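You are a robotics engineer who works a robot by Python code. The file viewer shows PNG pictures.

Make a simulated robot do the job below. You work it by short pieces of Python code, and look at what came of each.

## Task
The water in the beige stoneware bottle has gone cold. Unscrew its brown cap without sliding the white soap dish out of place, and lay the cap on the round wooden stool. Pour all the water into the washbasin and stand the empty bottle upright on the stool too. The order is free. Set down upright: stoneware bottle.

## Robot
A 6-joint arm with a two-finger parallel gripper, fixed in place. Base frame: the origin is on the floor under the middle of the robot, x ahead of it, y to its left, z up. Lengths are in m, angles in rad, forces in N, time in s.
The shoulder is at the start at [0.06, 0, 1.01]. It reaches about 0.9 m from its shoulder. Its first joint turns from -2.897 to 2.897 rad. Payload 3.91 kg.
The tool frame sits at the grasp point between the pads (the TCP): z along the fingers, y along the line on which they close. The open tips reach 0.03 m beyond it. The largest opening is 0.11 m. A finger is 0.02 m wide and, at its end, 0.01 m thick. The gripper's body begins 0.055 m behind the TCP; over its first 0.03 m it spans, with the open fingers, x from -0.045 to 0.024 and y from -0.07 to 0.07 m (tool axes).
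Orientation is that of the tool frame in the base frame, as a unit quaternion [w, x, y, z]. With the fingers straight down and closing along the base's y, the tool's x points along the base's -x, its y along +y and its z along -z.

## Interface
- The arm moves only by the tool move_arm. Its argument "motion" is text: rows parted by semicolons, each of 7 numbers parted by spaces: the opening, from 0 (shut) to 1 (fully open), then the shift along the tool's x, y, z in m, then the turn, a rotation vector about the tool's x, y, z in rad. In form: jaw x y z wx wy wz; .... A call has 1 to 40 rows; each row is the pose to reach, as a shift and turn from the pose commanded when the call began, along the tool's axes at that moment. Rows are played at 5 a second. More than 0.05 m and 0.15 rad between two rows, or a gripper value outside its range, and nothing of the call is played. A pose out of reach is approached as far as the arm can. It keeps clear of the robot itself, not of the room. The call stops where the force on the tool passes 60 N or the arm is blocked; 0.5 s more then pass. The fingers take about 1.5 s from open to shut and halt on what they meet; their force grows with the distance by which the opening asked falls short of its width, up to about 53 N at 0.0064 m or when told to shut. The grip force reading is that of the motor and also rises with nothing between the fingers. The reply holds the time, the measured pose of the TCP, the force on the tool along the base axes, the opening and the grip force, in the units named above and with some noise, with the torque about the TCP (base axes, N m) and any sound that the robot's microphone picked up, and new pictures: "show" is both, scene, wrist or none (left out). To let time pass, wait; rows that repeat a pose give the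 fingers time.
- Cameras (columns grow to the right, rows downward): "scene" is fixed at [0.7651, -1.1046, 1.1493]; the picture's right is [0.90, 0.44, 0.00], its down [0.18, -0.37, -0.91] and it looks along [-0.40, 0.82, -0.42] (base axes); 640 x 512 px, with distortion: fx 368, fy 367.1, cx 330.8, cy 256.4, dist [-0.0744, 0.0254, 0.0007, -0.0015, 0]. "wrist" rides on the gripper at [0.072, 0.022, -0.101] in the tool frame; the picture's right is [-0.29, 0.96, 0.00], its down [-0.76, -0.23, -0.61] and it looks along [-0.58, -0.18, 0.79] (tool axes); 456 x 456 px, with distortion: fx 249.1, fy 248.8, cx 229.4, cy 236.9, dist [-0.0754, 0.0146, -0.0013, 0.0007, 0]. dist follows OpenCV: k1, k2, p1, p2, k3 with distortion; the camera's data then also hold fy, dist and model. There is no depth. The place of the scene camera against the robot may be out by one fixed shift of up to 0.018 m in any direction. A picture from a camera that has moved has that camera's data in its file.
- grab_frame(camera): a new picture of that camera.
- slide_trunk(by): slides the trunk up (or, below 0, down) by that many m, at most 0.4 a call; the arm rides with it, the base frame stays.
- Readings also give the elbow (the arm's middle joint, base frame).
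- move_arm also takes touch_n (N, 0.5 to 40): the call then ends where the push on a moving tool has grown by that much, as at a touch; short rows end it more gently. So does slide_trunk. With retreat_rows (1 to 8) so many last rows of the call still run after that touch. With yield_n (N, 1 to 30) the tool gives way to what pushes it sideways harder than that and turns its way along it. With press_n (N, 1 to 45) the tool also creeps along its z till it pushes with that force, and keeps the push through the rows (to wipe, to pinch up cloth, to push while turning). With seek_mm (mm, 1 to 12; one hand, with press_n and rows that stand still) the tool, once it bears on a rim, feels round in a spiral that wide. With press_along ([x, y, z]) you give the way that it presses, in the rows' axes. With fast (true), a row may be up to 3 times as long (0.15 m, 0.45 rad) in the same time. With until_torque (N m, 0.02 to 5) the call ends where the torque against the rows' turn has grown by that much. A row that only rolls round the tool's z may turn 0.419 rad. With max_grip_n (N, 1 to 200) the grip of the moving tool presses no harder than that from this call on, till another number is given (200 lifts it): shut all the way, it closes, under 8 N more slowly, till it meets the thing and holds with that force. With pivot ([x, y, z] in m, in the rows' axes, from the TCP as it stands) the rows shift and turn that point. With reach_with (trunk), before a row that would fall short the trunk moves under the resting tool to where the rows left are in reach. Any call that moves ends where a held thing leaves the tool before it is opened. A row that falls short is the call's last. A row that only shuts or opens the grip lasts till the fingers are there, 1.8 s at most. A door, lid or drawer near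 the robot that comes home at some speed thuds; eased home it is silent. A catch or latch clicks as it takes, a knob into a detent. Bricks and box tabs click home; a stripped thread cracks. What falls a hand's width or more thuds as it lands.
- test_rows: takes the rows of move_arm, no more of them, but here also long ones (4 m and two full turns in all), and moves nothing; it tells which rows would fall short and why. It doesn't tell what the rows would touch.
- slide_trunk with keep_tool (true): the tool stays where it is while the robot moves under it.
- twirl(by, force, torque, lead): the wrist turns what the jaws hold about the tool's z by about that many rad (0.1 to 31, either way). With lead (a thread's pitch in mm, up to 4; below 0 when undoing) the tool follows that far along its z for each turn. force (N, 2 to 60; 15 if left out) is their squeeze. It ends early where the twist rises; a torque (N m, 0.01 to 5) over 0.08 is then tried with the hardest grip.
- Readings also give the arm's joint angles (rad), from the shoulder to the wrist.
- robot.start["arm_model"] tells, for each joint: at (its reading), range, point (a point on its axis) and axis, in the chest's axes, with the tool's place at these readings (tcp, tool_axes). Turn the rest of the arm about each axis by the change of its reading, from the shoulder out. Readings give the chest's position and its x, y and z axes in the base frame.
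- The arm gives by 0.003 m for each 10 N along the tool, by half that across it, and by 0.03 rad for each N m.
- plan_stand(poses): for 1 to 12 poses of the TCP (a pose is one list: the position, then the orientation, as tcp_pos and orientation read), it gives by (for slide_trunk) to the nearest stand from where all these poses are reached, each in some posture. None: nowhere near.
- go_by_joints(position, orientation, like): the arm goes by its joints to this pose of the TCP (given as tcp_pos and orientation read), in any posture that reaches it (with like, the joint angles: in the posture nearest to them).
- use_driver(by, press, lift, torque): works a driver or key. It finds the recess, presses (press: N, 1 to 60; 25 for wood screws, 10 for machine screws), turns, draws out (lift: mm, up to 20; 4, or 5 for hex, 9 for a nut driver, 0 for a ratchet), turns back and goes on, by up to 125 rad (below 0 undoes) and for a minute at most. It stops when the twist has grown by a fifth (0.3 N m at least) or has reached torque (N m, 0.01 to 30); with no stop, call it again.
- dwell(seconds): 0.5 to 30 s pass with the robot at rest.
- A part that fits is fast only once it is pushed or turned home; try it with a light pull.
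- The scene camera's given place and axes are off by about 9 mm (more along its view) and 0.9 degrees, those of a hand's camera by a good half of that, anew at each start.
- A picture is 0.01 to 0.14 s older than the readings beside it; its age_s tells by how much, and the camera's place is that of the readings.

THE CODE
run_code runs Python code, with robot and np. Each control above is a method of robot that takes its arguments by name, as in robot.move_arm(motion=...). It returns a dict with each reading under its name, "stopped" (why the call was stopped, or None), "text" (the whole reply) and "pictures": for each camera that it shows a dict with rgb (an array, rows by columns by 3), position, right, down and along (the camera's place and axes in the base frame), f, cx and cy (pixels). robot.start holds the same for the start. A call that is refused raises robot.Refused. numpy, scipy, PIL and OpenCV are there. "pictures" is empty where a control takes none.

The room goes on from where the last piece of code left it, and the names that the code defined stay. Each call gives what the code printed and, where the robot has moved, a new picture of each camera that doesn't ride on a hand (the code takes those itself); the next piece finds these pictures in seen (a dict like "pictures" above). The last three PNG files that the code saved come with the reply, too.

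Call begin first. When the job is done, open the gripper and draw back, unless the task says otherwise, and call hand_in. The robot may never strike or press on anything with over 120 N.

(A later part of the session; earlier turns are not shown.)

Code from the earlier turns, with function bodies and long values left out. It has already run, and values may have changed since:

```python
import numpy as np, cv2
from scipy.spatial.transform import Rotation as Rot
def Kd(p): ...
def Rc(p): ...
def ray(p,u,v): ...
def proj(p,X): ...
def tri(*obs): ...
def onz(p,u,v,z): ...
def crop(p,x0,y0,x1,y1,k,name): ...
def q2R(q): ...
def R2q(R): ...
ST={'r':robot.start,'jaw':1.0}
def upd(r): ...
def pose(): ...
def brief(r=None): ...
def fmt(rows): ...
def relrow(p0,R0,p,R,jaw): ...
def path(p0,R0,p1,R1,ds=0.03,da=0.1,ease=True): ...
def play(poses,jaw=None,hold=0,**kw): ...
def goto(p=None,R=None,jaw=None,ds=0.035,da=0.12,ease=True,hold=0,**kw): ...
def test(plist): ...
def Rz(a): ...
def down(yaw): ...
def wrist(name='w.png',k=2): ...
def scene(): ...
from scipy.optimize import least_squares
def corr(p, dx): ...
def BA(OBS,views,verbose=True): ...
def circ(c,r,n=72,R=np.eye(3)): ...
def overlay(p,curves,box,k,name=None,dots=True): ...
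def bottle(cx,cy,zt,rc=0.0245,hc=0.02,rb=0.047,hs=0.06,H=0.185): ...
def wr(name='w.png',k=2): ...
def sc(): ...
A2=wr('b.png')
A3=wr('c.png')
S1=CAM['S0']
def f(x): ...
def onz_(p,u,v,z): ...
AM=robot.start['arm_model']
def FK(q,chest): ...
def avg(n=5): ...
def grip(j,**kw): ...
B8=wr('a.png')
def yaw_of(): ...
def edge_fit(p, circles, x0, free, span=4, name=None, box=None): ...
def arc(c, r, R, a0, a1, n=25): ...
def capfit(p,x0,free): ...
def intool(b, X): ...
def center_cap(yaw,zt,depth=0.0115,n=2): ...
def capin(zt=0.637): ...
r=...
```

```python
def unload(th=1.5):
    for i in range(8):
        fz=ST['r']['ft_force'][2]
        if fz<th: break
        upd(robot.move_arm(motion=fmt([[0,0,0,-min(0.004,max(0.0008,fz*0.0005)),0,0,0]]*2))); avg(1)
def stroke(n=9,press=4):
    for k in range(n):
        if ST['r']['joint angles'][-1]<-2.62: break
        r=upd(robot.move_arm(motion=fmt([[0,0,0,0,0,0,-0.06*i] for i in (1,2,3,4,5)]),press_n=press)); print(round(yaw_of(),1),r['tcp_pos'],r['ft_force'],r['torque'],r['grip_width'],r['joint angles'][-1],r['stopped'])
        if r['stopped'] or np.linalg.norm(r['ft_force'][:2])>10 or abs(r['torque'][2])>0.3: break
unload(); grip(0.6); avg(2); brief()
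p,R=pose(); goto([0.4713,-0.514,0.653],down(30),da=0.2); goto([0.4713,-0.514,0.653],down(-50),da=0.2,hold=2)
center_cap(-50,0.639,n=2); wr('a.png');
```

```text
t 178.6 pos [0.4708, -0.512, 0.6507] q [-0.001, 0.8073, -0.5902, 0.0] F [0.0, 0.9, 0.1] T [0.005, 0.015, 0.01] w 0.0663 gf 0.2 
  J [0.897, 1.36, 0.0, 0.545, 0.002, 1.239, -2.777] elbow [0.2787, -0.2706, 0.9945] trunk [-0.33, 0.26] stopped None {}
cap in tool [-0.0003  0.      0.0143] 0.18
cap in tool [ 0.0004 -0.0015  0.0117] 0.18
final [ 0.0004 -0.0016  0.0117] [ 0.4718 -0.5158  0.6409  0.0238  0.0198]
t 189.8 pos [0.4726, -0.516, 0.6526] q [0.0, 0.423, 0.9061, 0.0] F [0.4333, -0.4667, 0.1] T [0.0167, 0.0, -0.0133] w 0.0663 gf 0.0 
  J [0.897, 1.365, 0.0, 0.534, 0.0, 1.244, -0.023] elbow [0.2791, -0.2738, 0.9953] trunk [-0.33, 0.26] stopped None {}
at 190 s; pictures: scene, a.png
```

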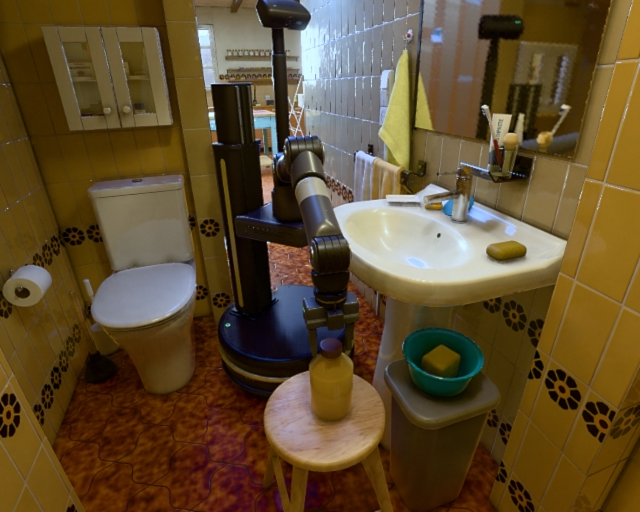

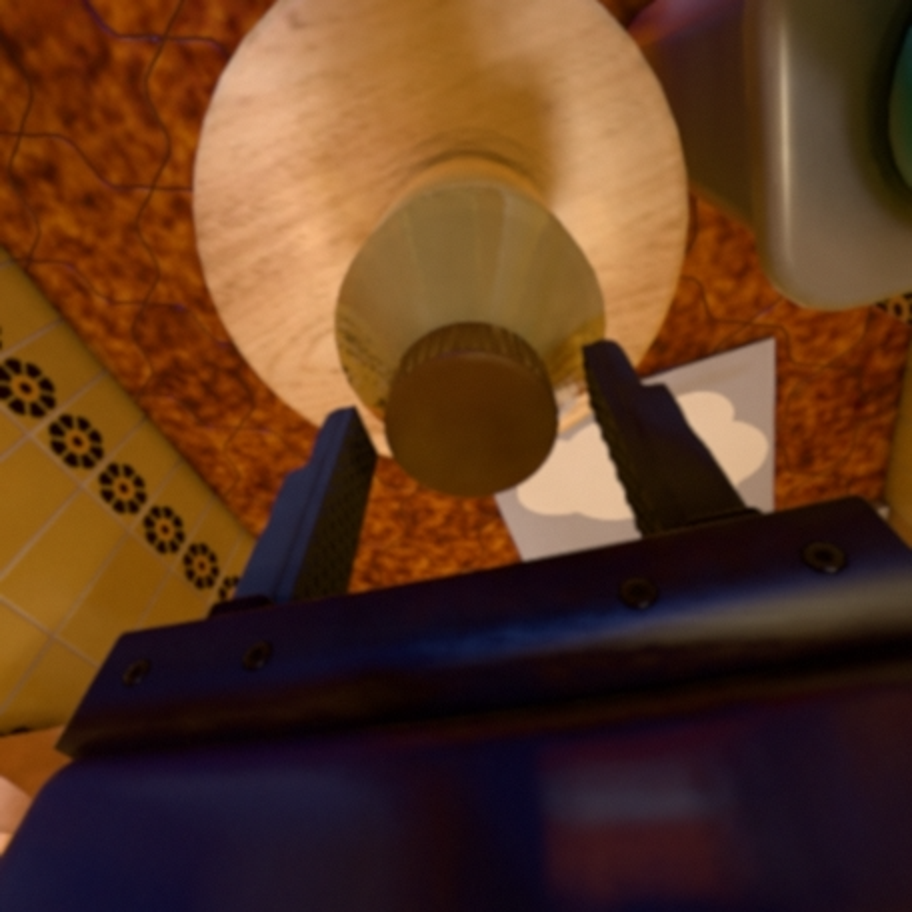

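```python
grip(0.47);grip(0.0,max_grip_n=6); grip(0.0,max_grip_n=25); avg(2); brief()
stroke()
def pulltest():
    unload(); avg(2); z0=ST['r']['tcp_pos'][2]; up=0
    for i in range(6):
        upd(robot.move_arm(motion=fmt([[0,0,0,-0.0012,0,0,0]]*2))); avg(2); up+=0.0012
        print(round(up,4),round(ST['r']['tcp_pos'][2]-z0,4),ST['r']['ft_force'])
        if ST['r']['ft_force'][2]<-4:
            upd(robot.move_arm(motion=fmt([[0,0,0,up,0,0,0]]*2))); avg(2); print('still on'); brief(); return False
    return True
free=pulltest(); wr('a.png');
```

```text
t 193.3 pos [0.4716, -0.5147, 0.6512] q [0.002, 0.4259, 0.9048, -0.002] F [-0.25, -1.7, 0.2] T [-0.05, -0.015, 0.06] w 0.0467 gf 23.6 
  J [0.897, 1.356, 0.0, 0.552, -0.002, 1.227, -0.016] elbow [0.2786, -0.2748, 0.9965] trunk [-0.33, 0.26] stopped None {}
-33.0 [0.4716, -0.5147, 0.6514] [-0.4, -0.9, 4.1] [-0.03, 0.04, -0.03] 0.0467 -0.319 None
-15.9 [0.4716, -0.5147, 0.6516] [-0.8, -2.2, 3.3] [-0.02, 0.01, -0.08] 0.0467 -0.62 None
1.0 [0.4716, -0.5147, 0.6518] [-1.4, -2.3, 4.3] [0.04, 0.01, -0.05] 0.0467 -0.918 None
18.3 [0.4713, -0.5143, 0.6532] [-1.1, -0.6, 5.7] [0.0, 0.03, -0.08] 0.0467 -1.22 None
35.6 [0.4713, -0.5143, 0.6534] [-0.5, -0.4, 6.1] [-0.01, 0.0, -0.05] 0.0467 -1.522 None
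52.8 [0.4713, -0.5142, 0.6536] [-1.3, -1.7, 3.7] [0.02, 0.05, -0.05] 0.0467 -1.824 None
70.0 [0.471, -0.515, 0.6538] [-0.9, -1.6, 5.1] [0.02, 0.06, -0.06] 0.0467 -2.121 None
87.1 [0.4714, -0.5149, 0.6538] [-0.6, -0.3, 3.7] [0.03, -0.03, -0.03] 0.0467 -2.419 None
104.4 [0.4712, -0.5146, 0.6539] [-0.1, -0.9, 4.2] [0.06, 0.02, -0.03] 0.0467 -2.719 None
0.0012 0.0 [-0.65, 0.6, 0.05]
0.0024 0.0009 [0.45, 0.5, 0.3]
0.0036 0.0033 [0.2, 0.4, -0.1]
0.0048 0.004 [0.1, 0.75, -0.15]
0.006 0.0048 [-0.35, -0.05, -0.5]
0.0072 0.0068 [0.1, 0.35, 0.0]
at 218 s; pictures: scene, a.png
```

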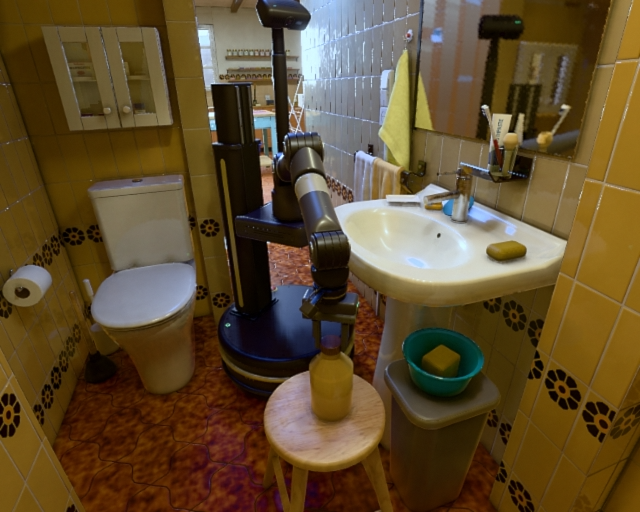

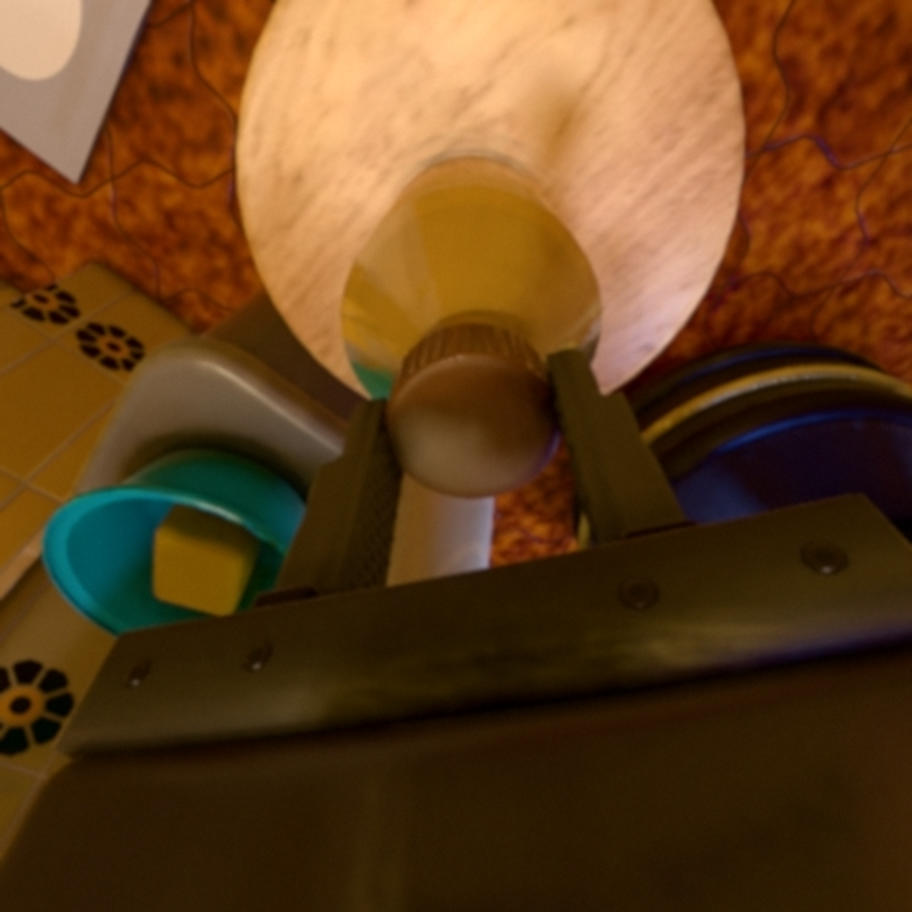

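```python
p,R=pose()
r=goto(p+[0,0,0.04],R,ds=0.003,ease=False,touch_n=4); avg(2); brief()
if not r['stopped']:
    r=goto([0.40,-0.52,0.70],down(100),ds=0.02); r=goto([0.40,-0.52,0.70],down(0),da=0.15); r=goto([0.435,-0.53,0.70],down(-30),hold=2); avg(2); brief()
    C2=wr('a.png')
    r=goto([0.45,-0.545,0.71],down(-45),hold=2); avg(2); brief()
    C3=wr('b.png')
    crop(sc(),270,300,390,480,6,'c.png')
```

```text
t 222.3 pos [0.4704, -0.5156, 0.7018] q [-0.001, 0.7909, -0.6119, 0.002] F [0.4, 0.1, -0.75] T [0.005, -0.005, -0.01] w 0.0467 gf 24.0 
  J [0.899, 1.281, 0.0, 0.552, 0.002, 1.306, -2.721] elbow [0.2708, -0.2679, 1.024] trunk [-0.33, 0.26] stopped None {}
t 230.8 pos [0.4355, -0.5292, 0.6992] q [0.0, 0.2585, 0.966, 0.0005] F [-0.5, -0.4, 0.4] T [-0.02, -0.015, 0.02] w 0.0467 gf 23.9 
  J [0.955, 1.248, 0.0, 0.621, 0.0, 1.271, -0.433] elbow [0.2536, -0.2717, 1.0348] trunk [-0.33, 0.26] stopped None {}
t 233.1 pos [0.45, -0.5455, 0.7106] q [0.0, 0.3809, 0.9246, -0.001] F [0.45, -0.35, -0.2] T [0.0, -0.02, -0.02] w 0.0467 gf 24.0 
  J [0.949, 1.316, 0.0, 0.447, -0.002, 1.374, -0.169] elbow [0.2618, -0.2795, 1.0117] trunk [-0.33, 0.26] stopped None {}
at 233 s; pictures: scene, a.png, b.png, c.png
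```

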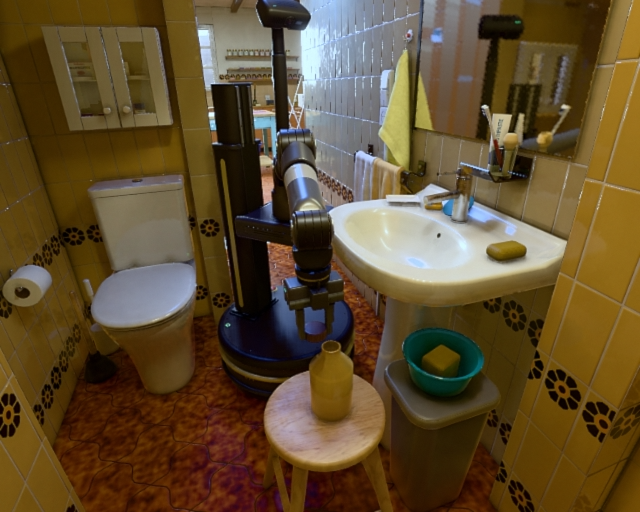

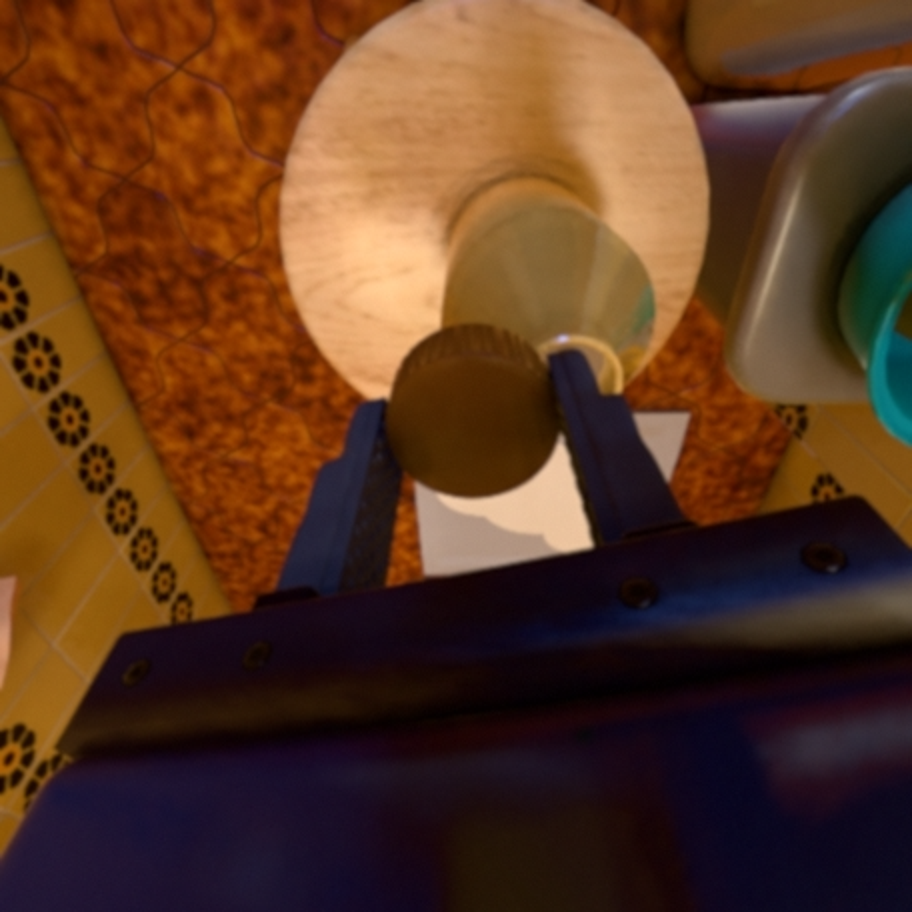

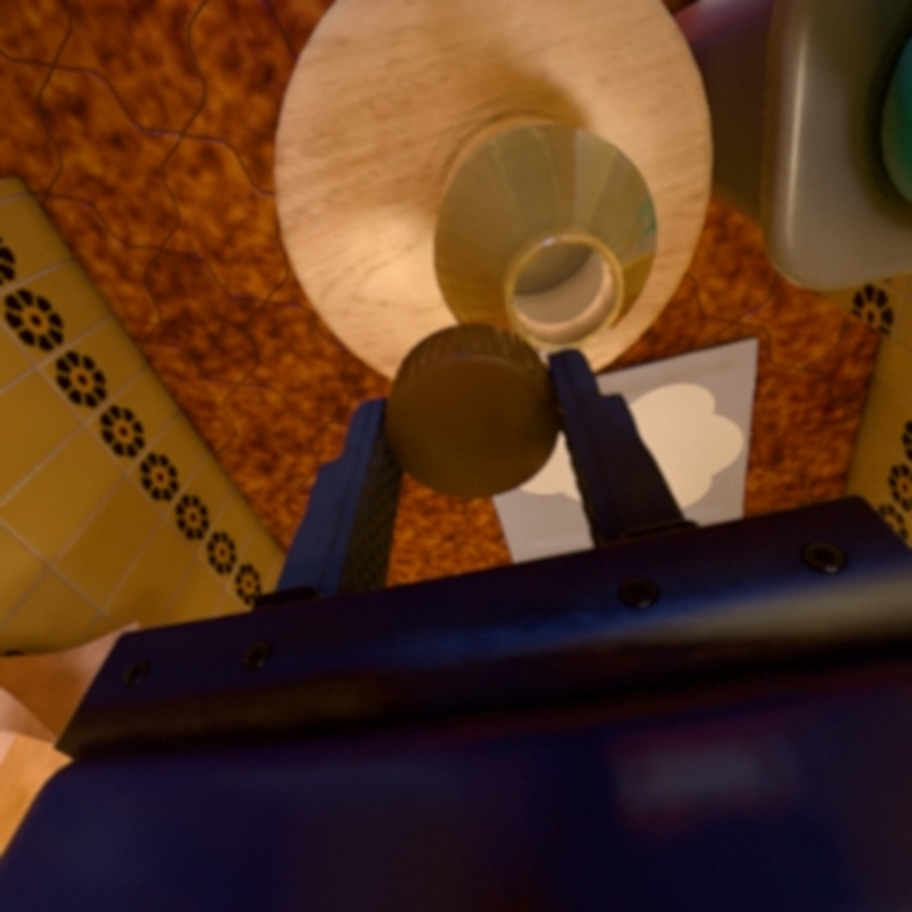

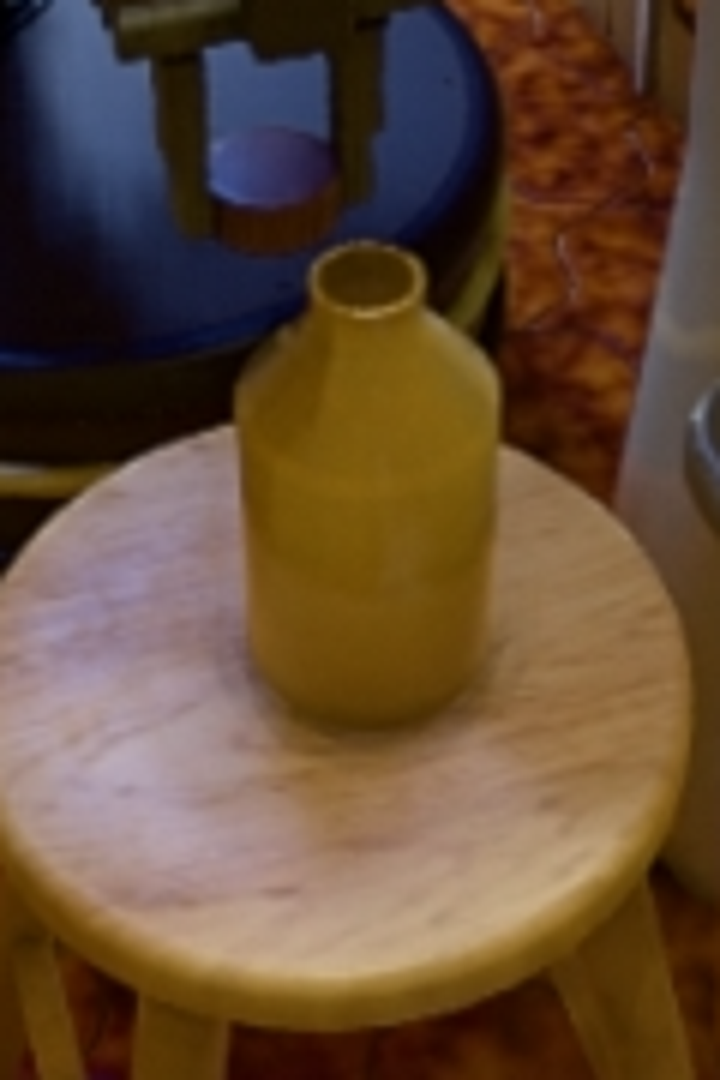

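```python
so=[(C2,u/2-.25,v/2-.25) for u,v in [(279,220),(710,200),(310,100),(370,28),(310,335),(660,345),(680,90)]]+[(C3,u/2-.25,v/2-.25) for u,v in [(275,180),(713,160),(305,45),(320,315),(380,372),(620,358),(690,260),(680,30)]]+[(B8,u/2-.25,v/2-.25) for u,v in [(192,195),(687,205),(230,350),(330,432),(650,340),(240,40),(640,45)]]
s=least_squares(lambda x:[np.linalg.norm(onz_(p,u,v,0.447)[:2]-x[:2])-x[2] for p,u,v in so],[0.46,-0.53,0.147]);print(s.x.round(4),s.fun.round(3))
SC=s.x
x,e=edge_fit(C3,lambda x:[arc(x[:3],x[3],0,0,350,40)],[0.4716,-0.5147,0.636,0.021],[0,1,3],span=3);print(x,e)
print(onz(C3,564/2-.25,290/2-.25,0.636))
overlay(C3,[circ([*SC[:2],0.447],SC[2]),circ([0.4716,-0.5147,0.636],0.021),circ([0.4716,-0.5147,0.578],0.0495),circ([0.4716,-0.5147,0.452],0.0495),circ([0.366,-0.568,0.452],0.024)],(120,0,380,220),4,'a.png')
print(robot.plan_stand(poses=[[0.366,-0.568,0.483]+R2q(down(25))])['text'])
test([([0.366,-0.568,0.71],down(25)),([0.366,-0.568,0.483],down(25))]);
```

```text
[ 0.4608 -0.5299  0.1449] [-0.001  0.001 -0.     0.001 -0.001 -0.002  0.001 -0.001  0.001  0.
 -0.001 -0.001  0.003 -0.     0.    -0.001 -0.001  0.005 -0.001 -0.001
 -0.001  0.   ]
[ 0.47151749 -0.51509456  0.636       0.02103095] 0.4308085865758392
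[ 0.4703 -0.5134  0.636 ]
by: -0.2
every row is in reach
at 233 s; pictures: scene, a.png
```

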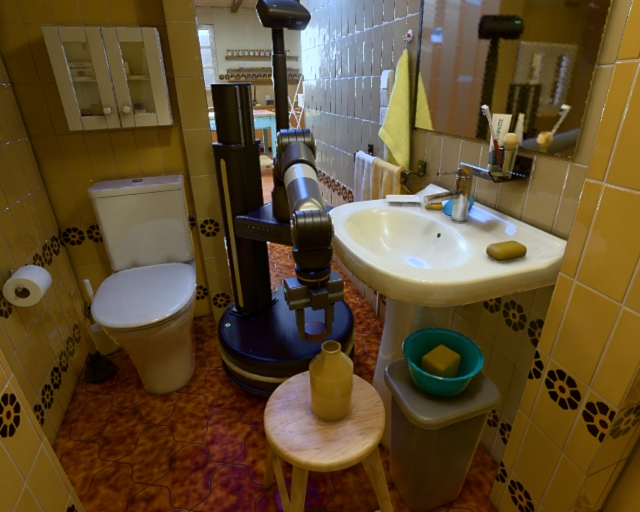

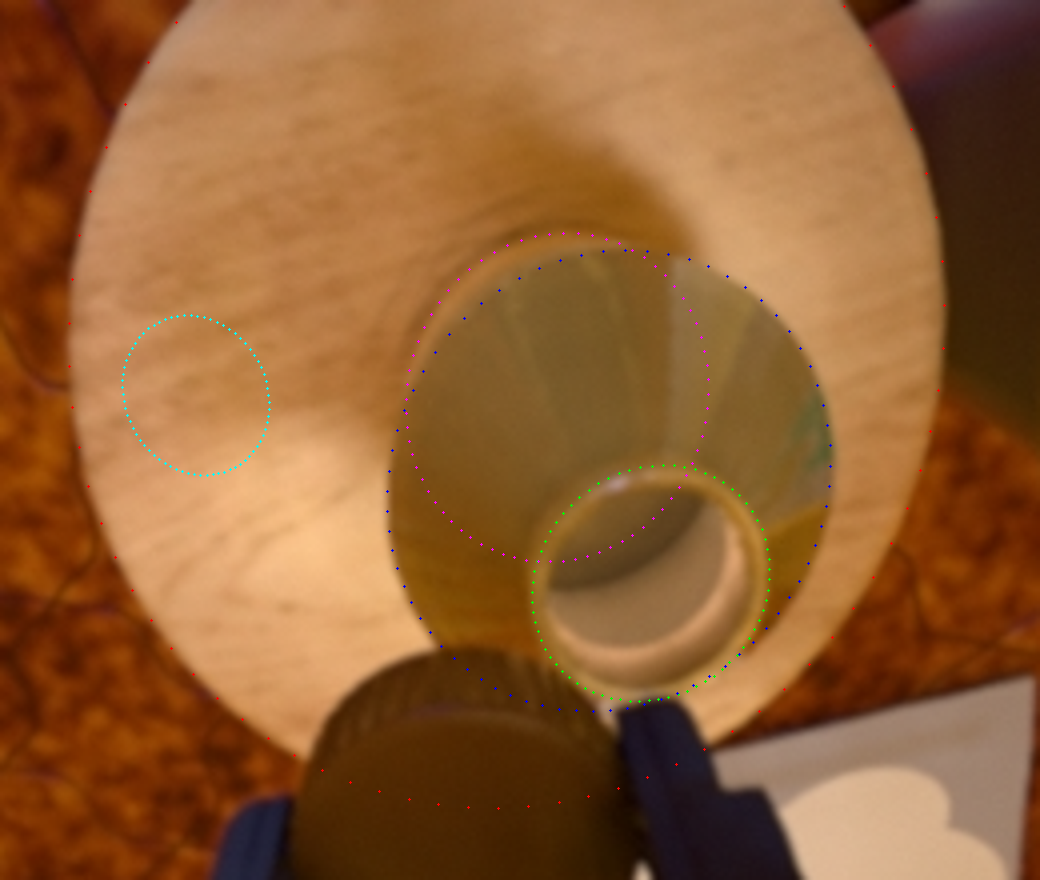

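```python
CP=[0.364,-0.571]
r=goto(CP+[0.71],down(27),ds=0.02,hold=1); brief()
r=upd(robot.slide_trunk(by=-0.08,touch_n=4)); brief()
r=goto(CP+[0.54],down(27),ds=0.005,ease=False,touch_n=3); avg(2); brief()
wr('a.png'); crop(sc(),240,260,400,480,5,'c.png')
```

```text
t 236.6 pos [0.3631, -0.5709, 0.7108] q [0.001, -0.231, 0.973, 0.003] F [-0.4, 0.0, -0.3] T [0.01, 0.01, 0.0] w 0.0467 gf 24.2 
  J [1.084, 1.229, 0.0, 0.634, 0.003, 1.285, -1.55] elbow [0.2171, -0.2945, 1.0417] trunk [-0.33, 0.26] stopped None {}
t 242.1 pos [0.3627, -0.5712, 0.6313] q [0.001, -0.23, 0.973, 0.003] F [0.4, 0.6, 0.0] T [-0.02, 0.01, 0.02] w 0.0467 gf 24.3 
  J [1.082, 1.229, 0.0, 0.63, 0.003, 1.285, -1.548] elbow [0.2146, -0.2956, 0.9622] trunk [-0.25, 0.34] stopped None {}
t 248.1 pos [0.3651, -0.5712, 0.5383] q [0.001, -0.2341, 0.9722, 0.0] F [-0.2, 0.25, -0.2] T [-0.015, 0.015, 0.0] w 0.0467 gf 23.9 
  J [1.08, 1.381, 0.0, 0.611, 0.003, 1.147, -1.555] elbow [0.229, -0.3085, 0.9105] trunk [-0.25, 0.34] stopped None {}
at 248 s; pictures: scene, a.png, c.png
```

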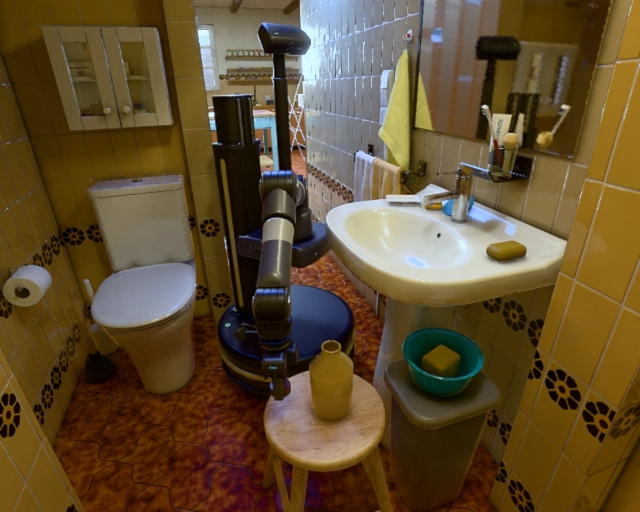

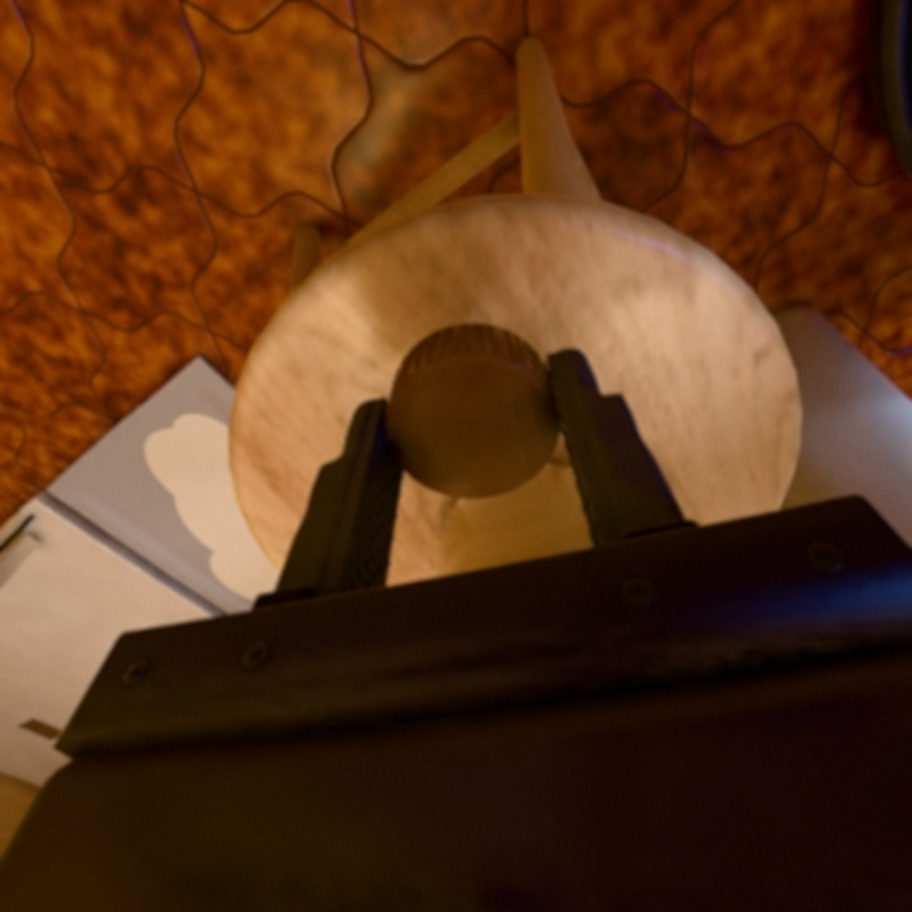

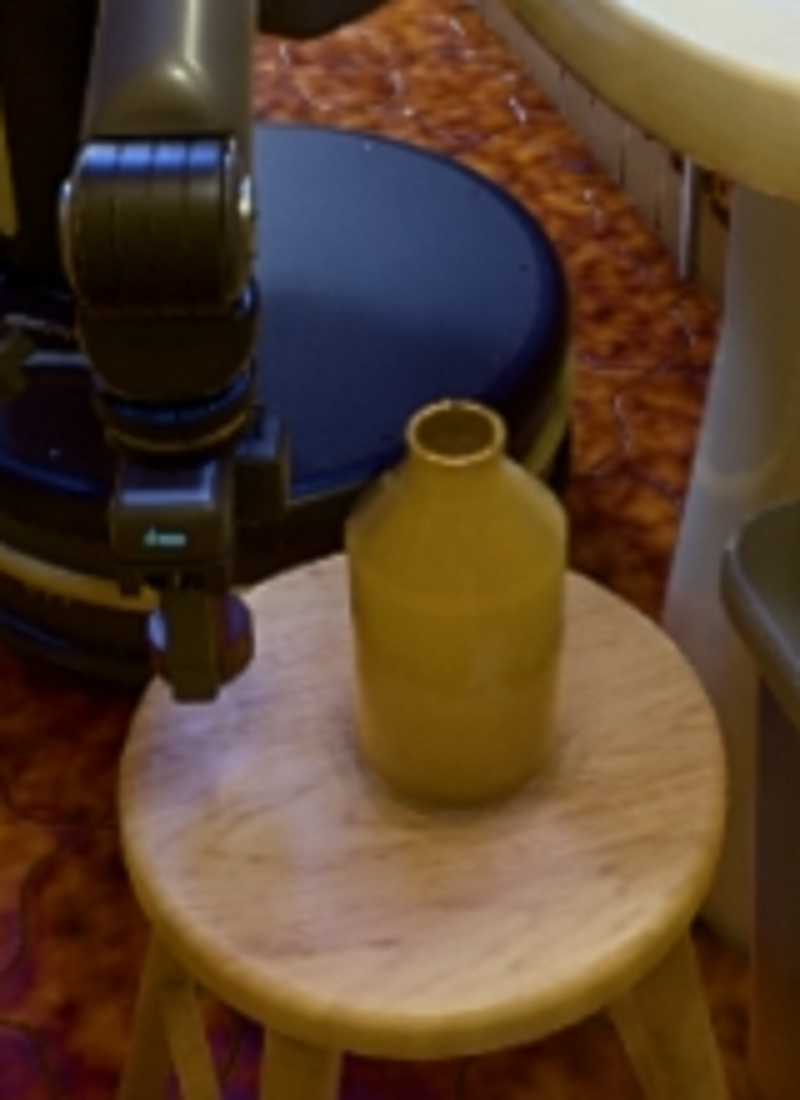

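```python
r=goto([0.367,-0.570,0.47],down(27),ds=0.0025,ease=False,touch_n=2.5); avg(3); brief(); print(r['stopped'])
wr('a.png'); crop(sc(),240,260,400,480,5,'c.png')
```

```text
t 255.3 pos [0.3668, -0.5703, 0.4826] q [-0.003, -0.2341, 0.9722, 0.0] F [-0.2333, 0.4333, -0.3667] T [-0.0033, 0.0, -0.0033] w 0.0467 gf 24.6 
  J [1.075, 1.496, 0.0, 0.55, -0.007, 1.094, -1.545] elbow [0.2322, -0.3147, 0.8683] trunk [-0.251, 0.339] stopped None {}
stopped in row 26: the force on the tool changed by as much as was asked; the commanded pose now lies on the row's line, as far along as the tool got
at 255 s; pictures: scene, a.png, c.png
```

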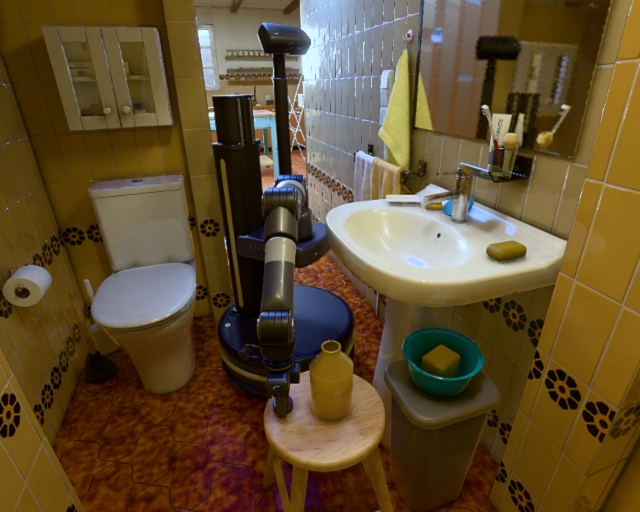

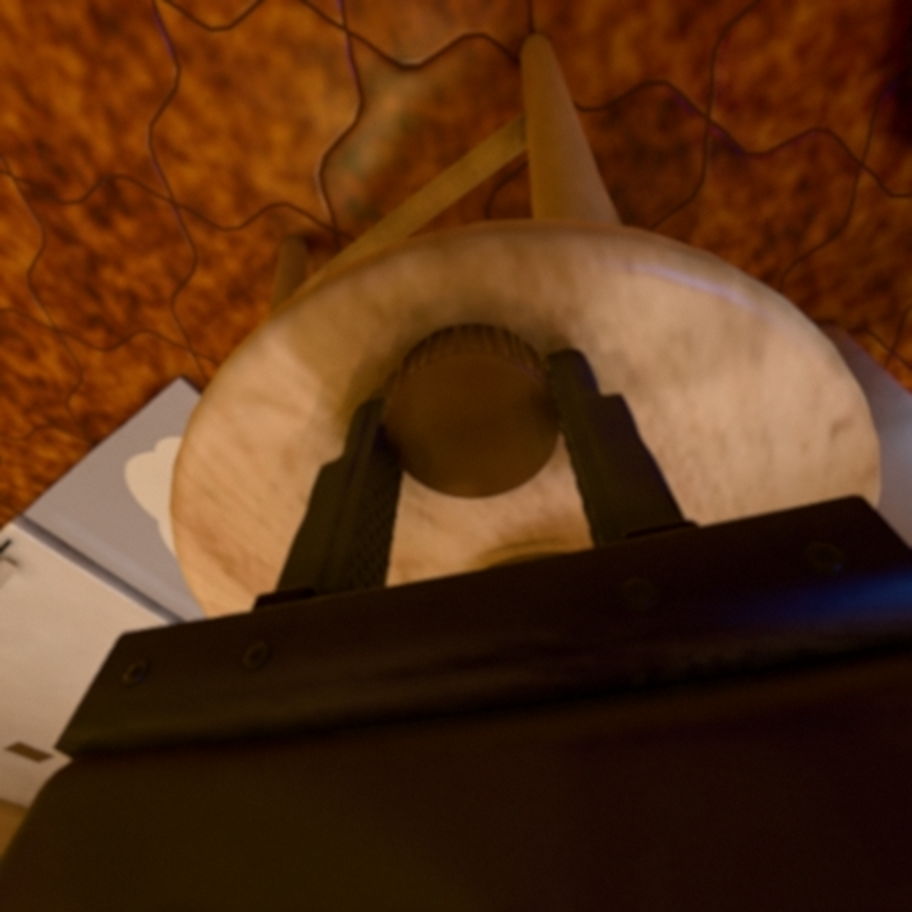

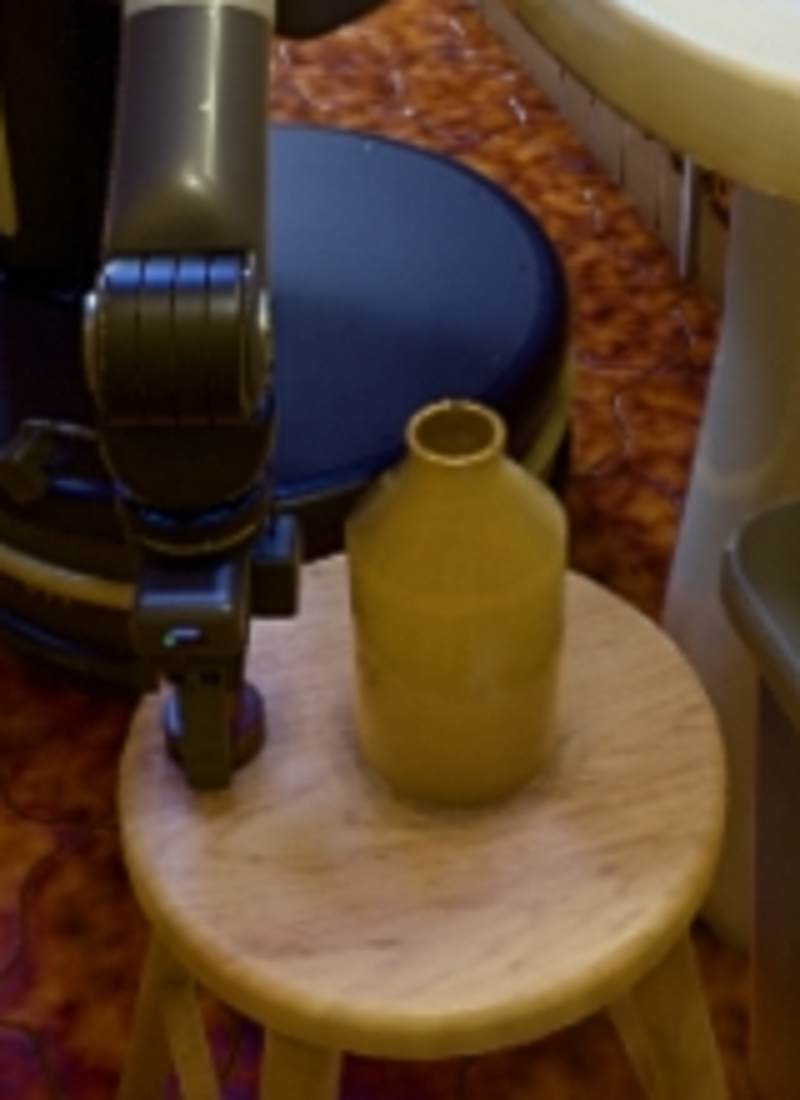

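```python
grip(0.5); grip(0.62); p,R=pose()
r=goto([p[0]-0.002,p[1]-0.001,0.53],down(27),ds=0.008); brief()
r=goto([0.355,-0.572,0.72],down(27),ds=0.025,hold=1); brief()
D1=wr('a.png'); crop(sc(),240,260,400,480,5,'c.png')
```

```text
t 258.9 pos [0.3647, -0.5705, 0.5286] q [0.002, -0.234, 0.972, -0.003] F [-1.2, 0.2, 0.8] T [0.01, -0.04, 0.0] w 0.0679 gf 0.1 
  J [1.08, 1.395, 0.0, 0.618, 0.003, 1.122, -1.555] elbow [0.2269, -0.3065, 0.9035] trunk [-0.251, 0.339] stopped None {}
t 261.6 pos [0.3545, -0.5715, 0.7221] q [0.002, -0.235, 0.972, 0.001] F [0.0, 0.4, 0.4] T [-0.03, 0.0, 0.04] w 0.0679 gf 0.0 
  J [1.096, 1.112, 0.0, 0.59, 0.003, 1.44, -1.569] elbow [0.2013, -0.2769, 0.9995] trunk [-0.251, 0.339] stopped None {}
at 262 s; pictures: scene, a.png, c.png
```

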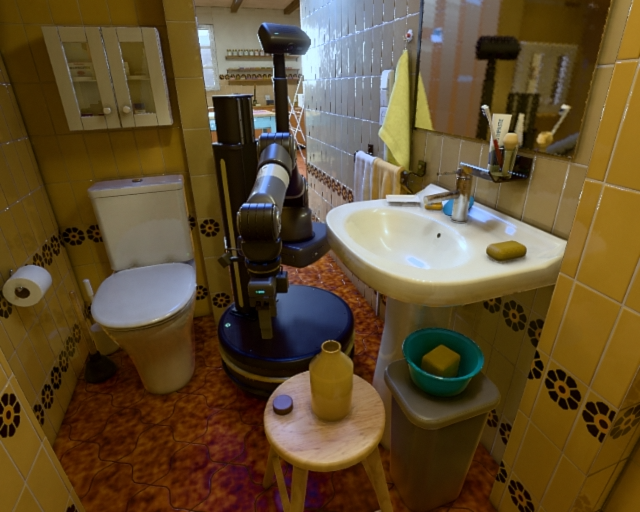

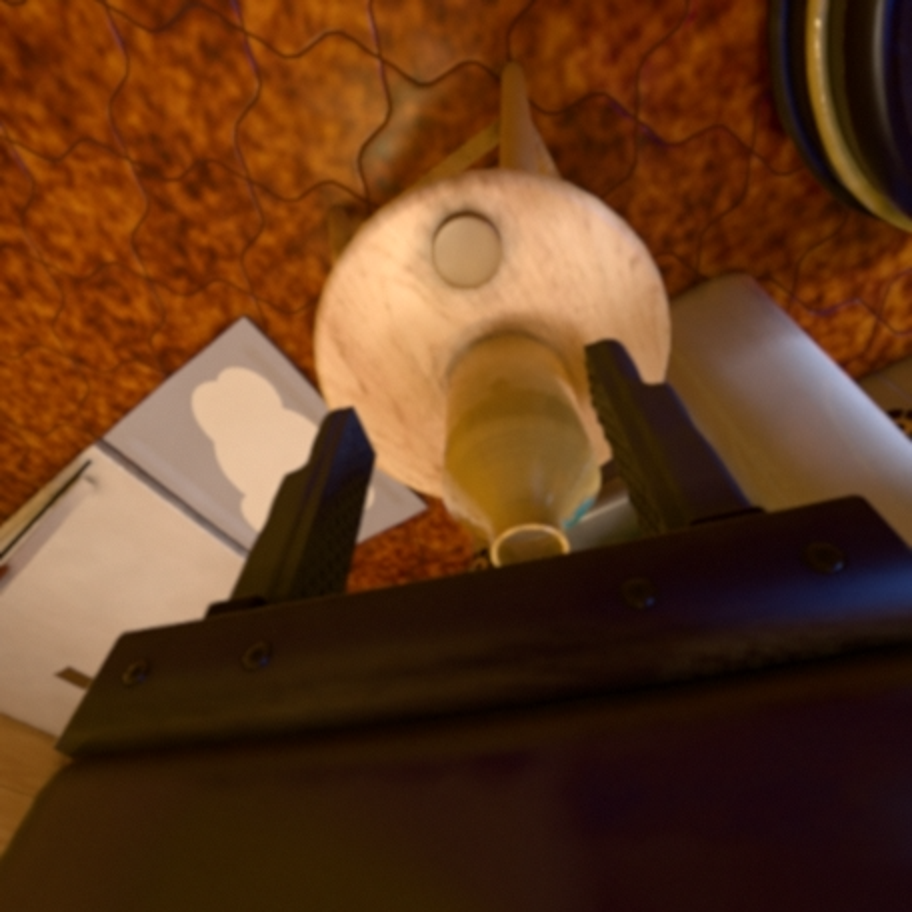

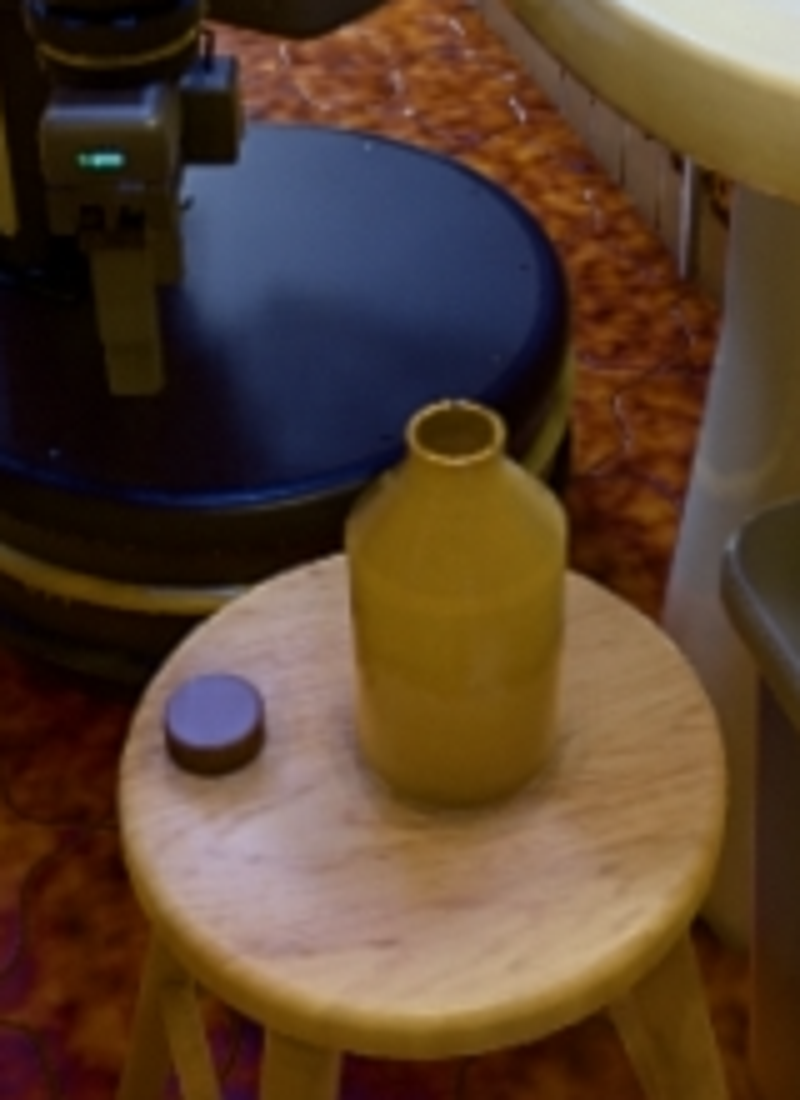

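```python
def side(az,roll=0,pitch=0):
    a=np.radians(az);z=np.array([np.cos(a),np.sin(a),0]);x=np.array([0,0,1.]);R=np.c_[x,np.cross(z,x),z]
    return R@Rot.from_euler('y',-pitch,degrees=True).as_matrix()@Rz(roll)
LO=np.array([r_[0] for r_ in AM['range']]);HI=np.array([r_[1] for r_ in AM['range']]);IDX=[0,1,3,4,5,6]
def IK(p,R,zc,q0):
    ch=np.array([0,0,zc]);q=np.array(q0,float)
    def f(y):
        q[IDX]=y;pp,RR,_=FK(q,ch);return np.r_[pp-p,0.2*Rot.from_matrix(RR@R.T).as_rotvec()]
    s=least_squares(f,q[IDX].copy());q[IDX]=s.x
    return q.copy(),float(np.linalg.norm(s.fun))
EDGE=np.array([(0.5011,0.2656),(0.3545,0.1256),(0.2955,0.0626),(0.2564,0.0016),(0.2487,-0.0553),(0.2618,-0.1186),(0.2872,-0.162),(0.3185,-0.2083),(0.3653,-0.2608),(0.4313,-0.3245),(0.5008,-0.3759),(0.575,-0.405),(0.6487,-0.4028),(0.7712,-0.3101),(0.93,-0.15)],np.float32)
def basin_d(P):
    d=-cv2.pointPolygonTest(EDGE*1000,(float(P[0]*1000),float(P[1]*1000)),True)/1000
    dz=max(P[2]-0.795,0.72-P[2]+min(d,0)*0.8,0)
    return np.hypot(max(d,0),dz)
def clear(q,zc):
    pp,RR,pts=FK(q,np.array([0,0,zc]));segs=[(pts[1],pts[3]),(pts[3],pts[4]),(pts[4],pts[5]),(pts[5],pp-0.06*RR[:,2])]
    return [round(min(basin_d(a+(b-a)*s) for s in np.linspace(0,1,12)),3) for a,b in segs]
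def wrap(q): return (q+np.pi)%(2*np.pi)-np.pi
BP=np.array([0.4715,-0.5149,0.53])
for zc in (0.6,0.7,0.81,0.9):
  for az in (-30,-15,0):
    q,e=IK(BP,side(az),zc,[1.1,1.2,0,1.5,0.6,-1,2.5]);q=wrap(q)
    print(zc,az,q.round(2),round(e,4),clear(q,zc))
print()
for zc in (0.9,1.0,1.1):
  for az,P in ((10,(0.50,-0.26,0.92)),(30,(0.55,-0.25,0.92)),(30,(0.43,-0.10,0.92))):
    q,e=IK(np.array(P),side(az),zc,[0.9,0.5,0,2.0,1.2,-1.3,2.0]);q=wrap(q)
    print(zc,az,P,q.round(2),round(e,4),clear(q,zc))
print(Rot.from_matrix(side(0).T@side(0,10)).as_rotvec(), side(0,90)[:,0], side(0,0,20)[:,2])
```

```text
0.6 -30 [ 1.05  1.02  0.    1.47 -0.63 -1.02 -2.78] 0.0 [np.float64(0.118), np.float64(0.122), np.float64(0.126), np.float64(0.234)]
0.6 -15 [ 1.14  1.07  0.    1.33 -1.02 -1.13 -2.54] 0.0 [np.float64(0.134), np.float64(0.147), np.float64(0.159), np.float64(0.243)]
0.6 0 [ 1.19  1.16  0.    1.13 -1.31 -1.29 -2.33] 0.0 [np.float64(0.145), np.float64(0.166), np.float64(0.189), np.float64(0.252)]
0.7 -30 [ 1.05  1.26  0.    1.37 -0.59 -1.14 -2.87] 0.0 [np.float64(0.118), np.float64(0.128), np.float64(0.131), np.float64(0.234)]
0.7 -15 [ 1.14  1.31  0.    1.24 -0.97 -1.2  -2.66] 0.0 [np.float64(0.134), np.float64(0.157), np.float64(0.165), np.float64(0.243)]
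0.7 0 [ 1.19  1.38  0.    1.03 -1.28 -1.32 -2.44] 0.0 [np.float64(0.144), np.float64(0.174), np.float64(0.192), np.float64(0.252)]
0.81 -30 [ 1.05  1.55  0.    1.17 -0.57 -1.21 -2.92] 0.0 [np.float64(0.123), np.float64(0.133), np.float64(0.135), np.float64(0.234)]
0.81 -15 [ 1.14  1.58  0.    1.03 -0.95 -1.24 -2.72] 0.0 [np.float64(0.137), np.float64(0.163), np.float64(0.169), np.float64(0.243)]
0.81 0 [ 1.19  1.66  0.    0.8  -1.27 -1.33 -2.49] 0.0 [np.float64(0.145), np.float64(0.179), np.float64(0.194), np.float64(0.252)]
0.9 -30 [ 1.05  1.8   0.    0.92 -0.57 -1.2  -2.91] 0.0 [np.float64(0.136), np.float64(0.132), np.float64(0.134), np.float64(0.234)]
0.9 -15 [ 1.14  1.84  0.    0.75 -0.95 -1.23 -2.7 ] 0.0 [np.float64(0.15), np.float64(0.162), np.float64(0.168), np.float64(0.243)]
0.9 0 [ 1.19  1.93  0.    0.47 -1.28 -1.32 -2.44] 0.0 [np.float64(0.152), np.float64(0.174), np.float64(0.192), np.float64(0.252)]

0.9 10 (0.5, -0.26, 0.92) [ 0.89  0.66  0.    1.83 -1.16 -1.27 -2.56] 0.0 [np.float64(0.221), np.float64(0.317), np.float64(0.145), np.float64(0.125)]
0.9 30 (0.55, -0.25, 0.92) [ 0.84  0.82  0.    1.5  -1.43 -1.42 -2.33] 0.0 [np.float64(0.22), np.float64(0.287), np.float64(0.139), np.float64(0.125)]
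0.9 30 (0.43, -0.1, 0.92) [ 0.81  0.51  0.    2.15 -1.36 -1.46 -2.68] 0.0 [np.float64(0.221), np.float64(0.338), np.float64(0.135), np.float64(0.125)]
1.0 10 (0.5, -0.26, 0.92) [ 0.89  0.93  0.    1.8  -1.1  -1.38 -2.78] 0.0 [np.float64(0.283), np.float64(0.343), np.float64(0.145), np.float64(0.125)]
1.0 30 (0.55, -0.25, 0.92) [ 0.84  1.04  0.    1.48 -1.41 -1.45 -2.53] 0.0 [np.float64(0.283), np.float64(0.315), np.float64(0.139), np.float64(0.125)]
1.0 30 (0.43, -0.1, 0.92) [ 0.81  0.87  0.    2.12 -1.33 -1.54 -3.  ] 0.0 [np.float64(0.283), np.float64(0.356), np.float64(0.135), np.float64(0.125)]
1.1 10 (0.5, -0.26, 0.92) [ 0.89  1.22  0.    1.69 -1.08 -1.46 -2.94] 0.0 [np.float64(0.362), np.float64(0.354), np.float64(0.145), np.float64(0.125)]
1.1 30 (0.55, -0.25, 0.92) [ 0.84  1.29  0.    1.37 -1.39 -1.48 -2.67] 0.0 [np.float64(0.36), np.float64(0.332), np.float64(0.139), np.float64(0.125)]
1.1 30 (0.43, -0.1, 0.92) [ 0.81  1.22  0.    1.99 -1.33 -1.59  3.08] 0.0 [np.float64(0.362), np.float64(0.356), np.float64(0.135), np.float64(0.125)]
[0.         0.         0.17453293] [ 0.00000000e+00 -1.00000000e+00  2.22044605e-16] [ 0.93969262  0.         -0.34202014]
at 262 s; pictures: none, as the robot has not moved
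```

```python
print('wall',onz(A2,127/2,0,0),onz(A2,36,274,0),onz(A3,97,156,0),onz(A3,245,280,0),onz(A3,0,127,0),onz(A3,66,177,0))
print('toilet',onz(S1,196,290,0.42),onz(S1,150,325,0.42),'bin',onz(S1,385,372,0.45),onz(S1,432,425,0.45))
for u,v in [(282.5,142),(262.5,147),(295,127.5)]:
    o,w=ray(C3,u,v);ts=np.linspace(0.1,0.45,700);P=o+ts[:,None]*w;d=np.linalg.norm(P[:,:2]-BP[:2],axis=1);i=np.where((d>0.045)&(P[:,2]<0.6))[0][0];print('level',P[i].round(3))
zc=0.81+0.12
q0=np.array(ST['r']['joint angles'])
q1,e=IK(np.array([0.33,-0.50,0.92]),side(-20),zc,[1.3,1.0,0,1.5,-1.0,-1.2,-2.6]);print(q1.round(2),e)
for s in np.linspace(0,1,9):
    q=q0+(q1-q0)*s;pp,RR,_=FK(q,np.array([0,0,zc]));print(pp.round(3),RR[:,2].round(2),np.array(clear(q,zc)),round(basin_d(pp),3))
```

```text
wall [ 0.0294 -1.0282  0.    ] [ 1.0941 -2.085   0.    ] [-0.1398 -0.8657  0.    ] [ 0.562 -1.582  0.   ] [-0.5278 -0.7565  0.    ] [-0.3114 -0.9698  0.    ]
toilet [-0.2921 -0.1997  0.42  ] [-0.2599 -0.4515  0.42  ] bin [ 0.55   -0.3567  0.45  ] [ 0.7038 -0.4784  0.45  ]
level [ 0.512 -0.534  0.504]
level [ 0.496 -0.552  0.497]
level [ 0.517 -0.513  0.501]
[ 1.39  0.82  0.    1.63 -1.15 -1.25 -2.53] 1.1769385842543065e-08
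[ 0.354 -0.571  0.839] [ 0.  0. -1.] [0.234 0.322 0.322 0.266] 0.249
[ 0.323 -0.624  0.827] [-0.01 -0.27 -0.96] [0.236 0.329 0.328 0.305] 0.307
[ 0.298 -0.666  0.83 ] [ 0.01 -0.51 -0.86] [0.237 0.336 0.331 0.334] 0.355
[ 0.285 -0.691  0.841] [ 0.08 -0.69 -0.71] [0.237 0.342 0.332 0.338] 0.385
[ 0.285 -0.697  0.857] [ 0.22 -0.8  -0.56] [0.237 0.348 0.33  0.333] 0.392
[ 0.296 -0.681  0.873] [ 0.41 -0.82 -0.4 ] [0.237 0.354 0.327 0.329] 0.375
[ 0.312 -0.64   0.887] [ 0.62 -0.74 -0.27] [0.237 0.36  0.323 0.323] 0.338
[ 0.326 -0.578  0.902] [ 0.81 -0.57 -0.14] [0.237 0.366 0.317 0.291] 0.287
[ 0.33 -0.5   0.92] [ 0.94 -0.34 -0.  ] [0.237 0.371 0.309 0.254] 0.237
at 262 s; pictures: none, as the robot has not moved
```

```python
grip(1.0,max_grip_n=200)
r=upd(robot.slide_trunk(by=0.12)); brief()
r=upd(robot.go_by_joints(position=[0.33,-0.50,0.92],orientation=R2q(side(-20)),like=q1.tolist())); brief()
wr('a.png');
```

```text
t 264.8 pos [0.3543, -0.5729, 0.8405] q [-0.003, -0.234, 0.972, 0.001] F [0.5, -0.7, -0.1] T [0.01, -0.01, 0.0] w 0.11 gf 0.0 
  J [1.093, 1.117, 0.0, 0.585, -0.005, 1.443, -1.566] elbow [0.2036, -0.28, 1.1178] trunk [-0.371, 0.219] stopped None {}
t 268.7 pos [0.3309, -0.4997, 0.92] q [0.122, 0.695, -0.125, 0.697] F [0.4, -0.3, -0.4] T [0.01, 0.01, 0.02] w 0.11 gf 0.0 
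  J [1.391, 0.827, 0.0, 1.634, -1.141, -1.246, -2.531] elbow [0.103, -0.2442, 1.2022] trunk [-0.371, 0.219] stopped None {}
at 269 s; pictures: scene, a.png
```

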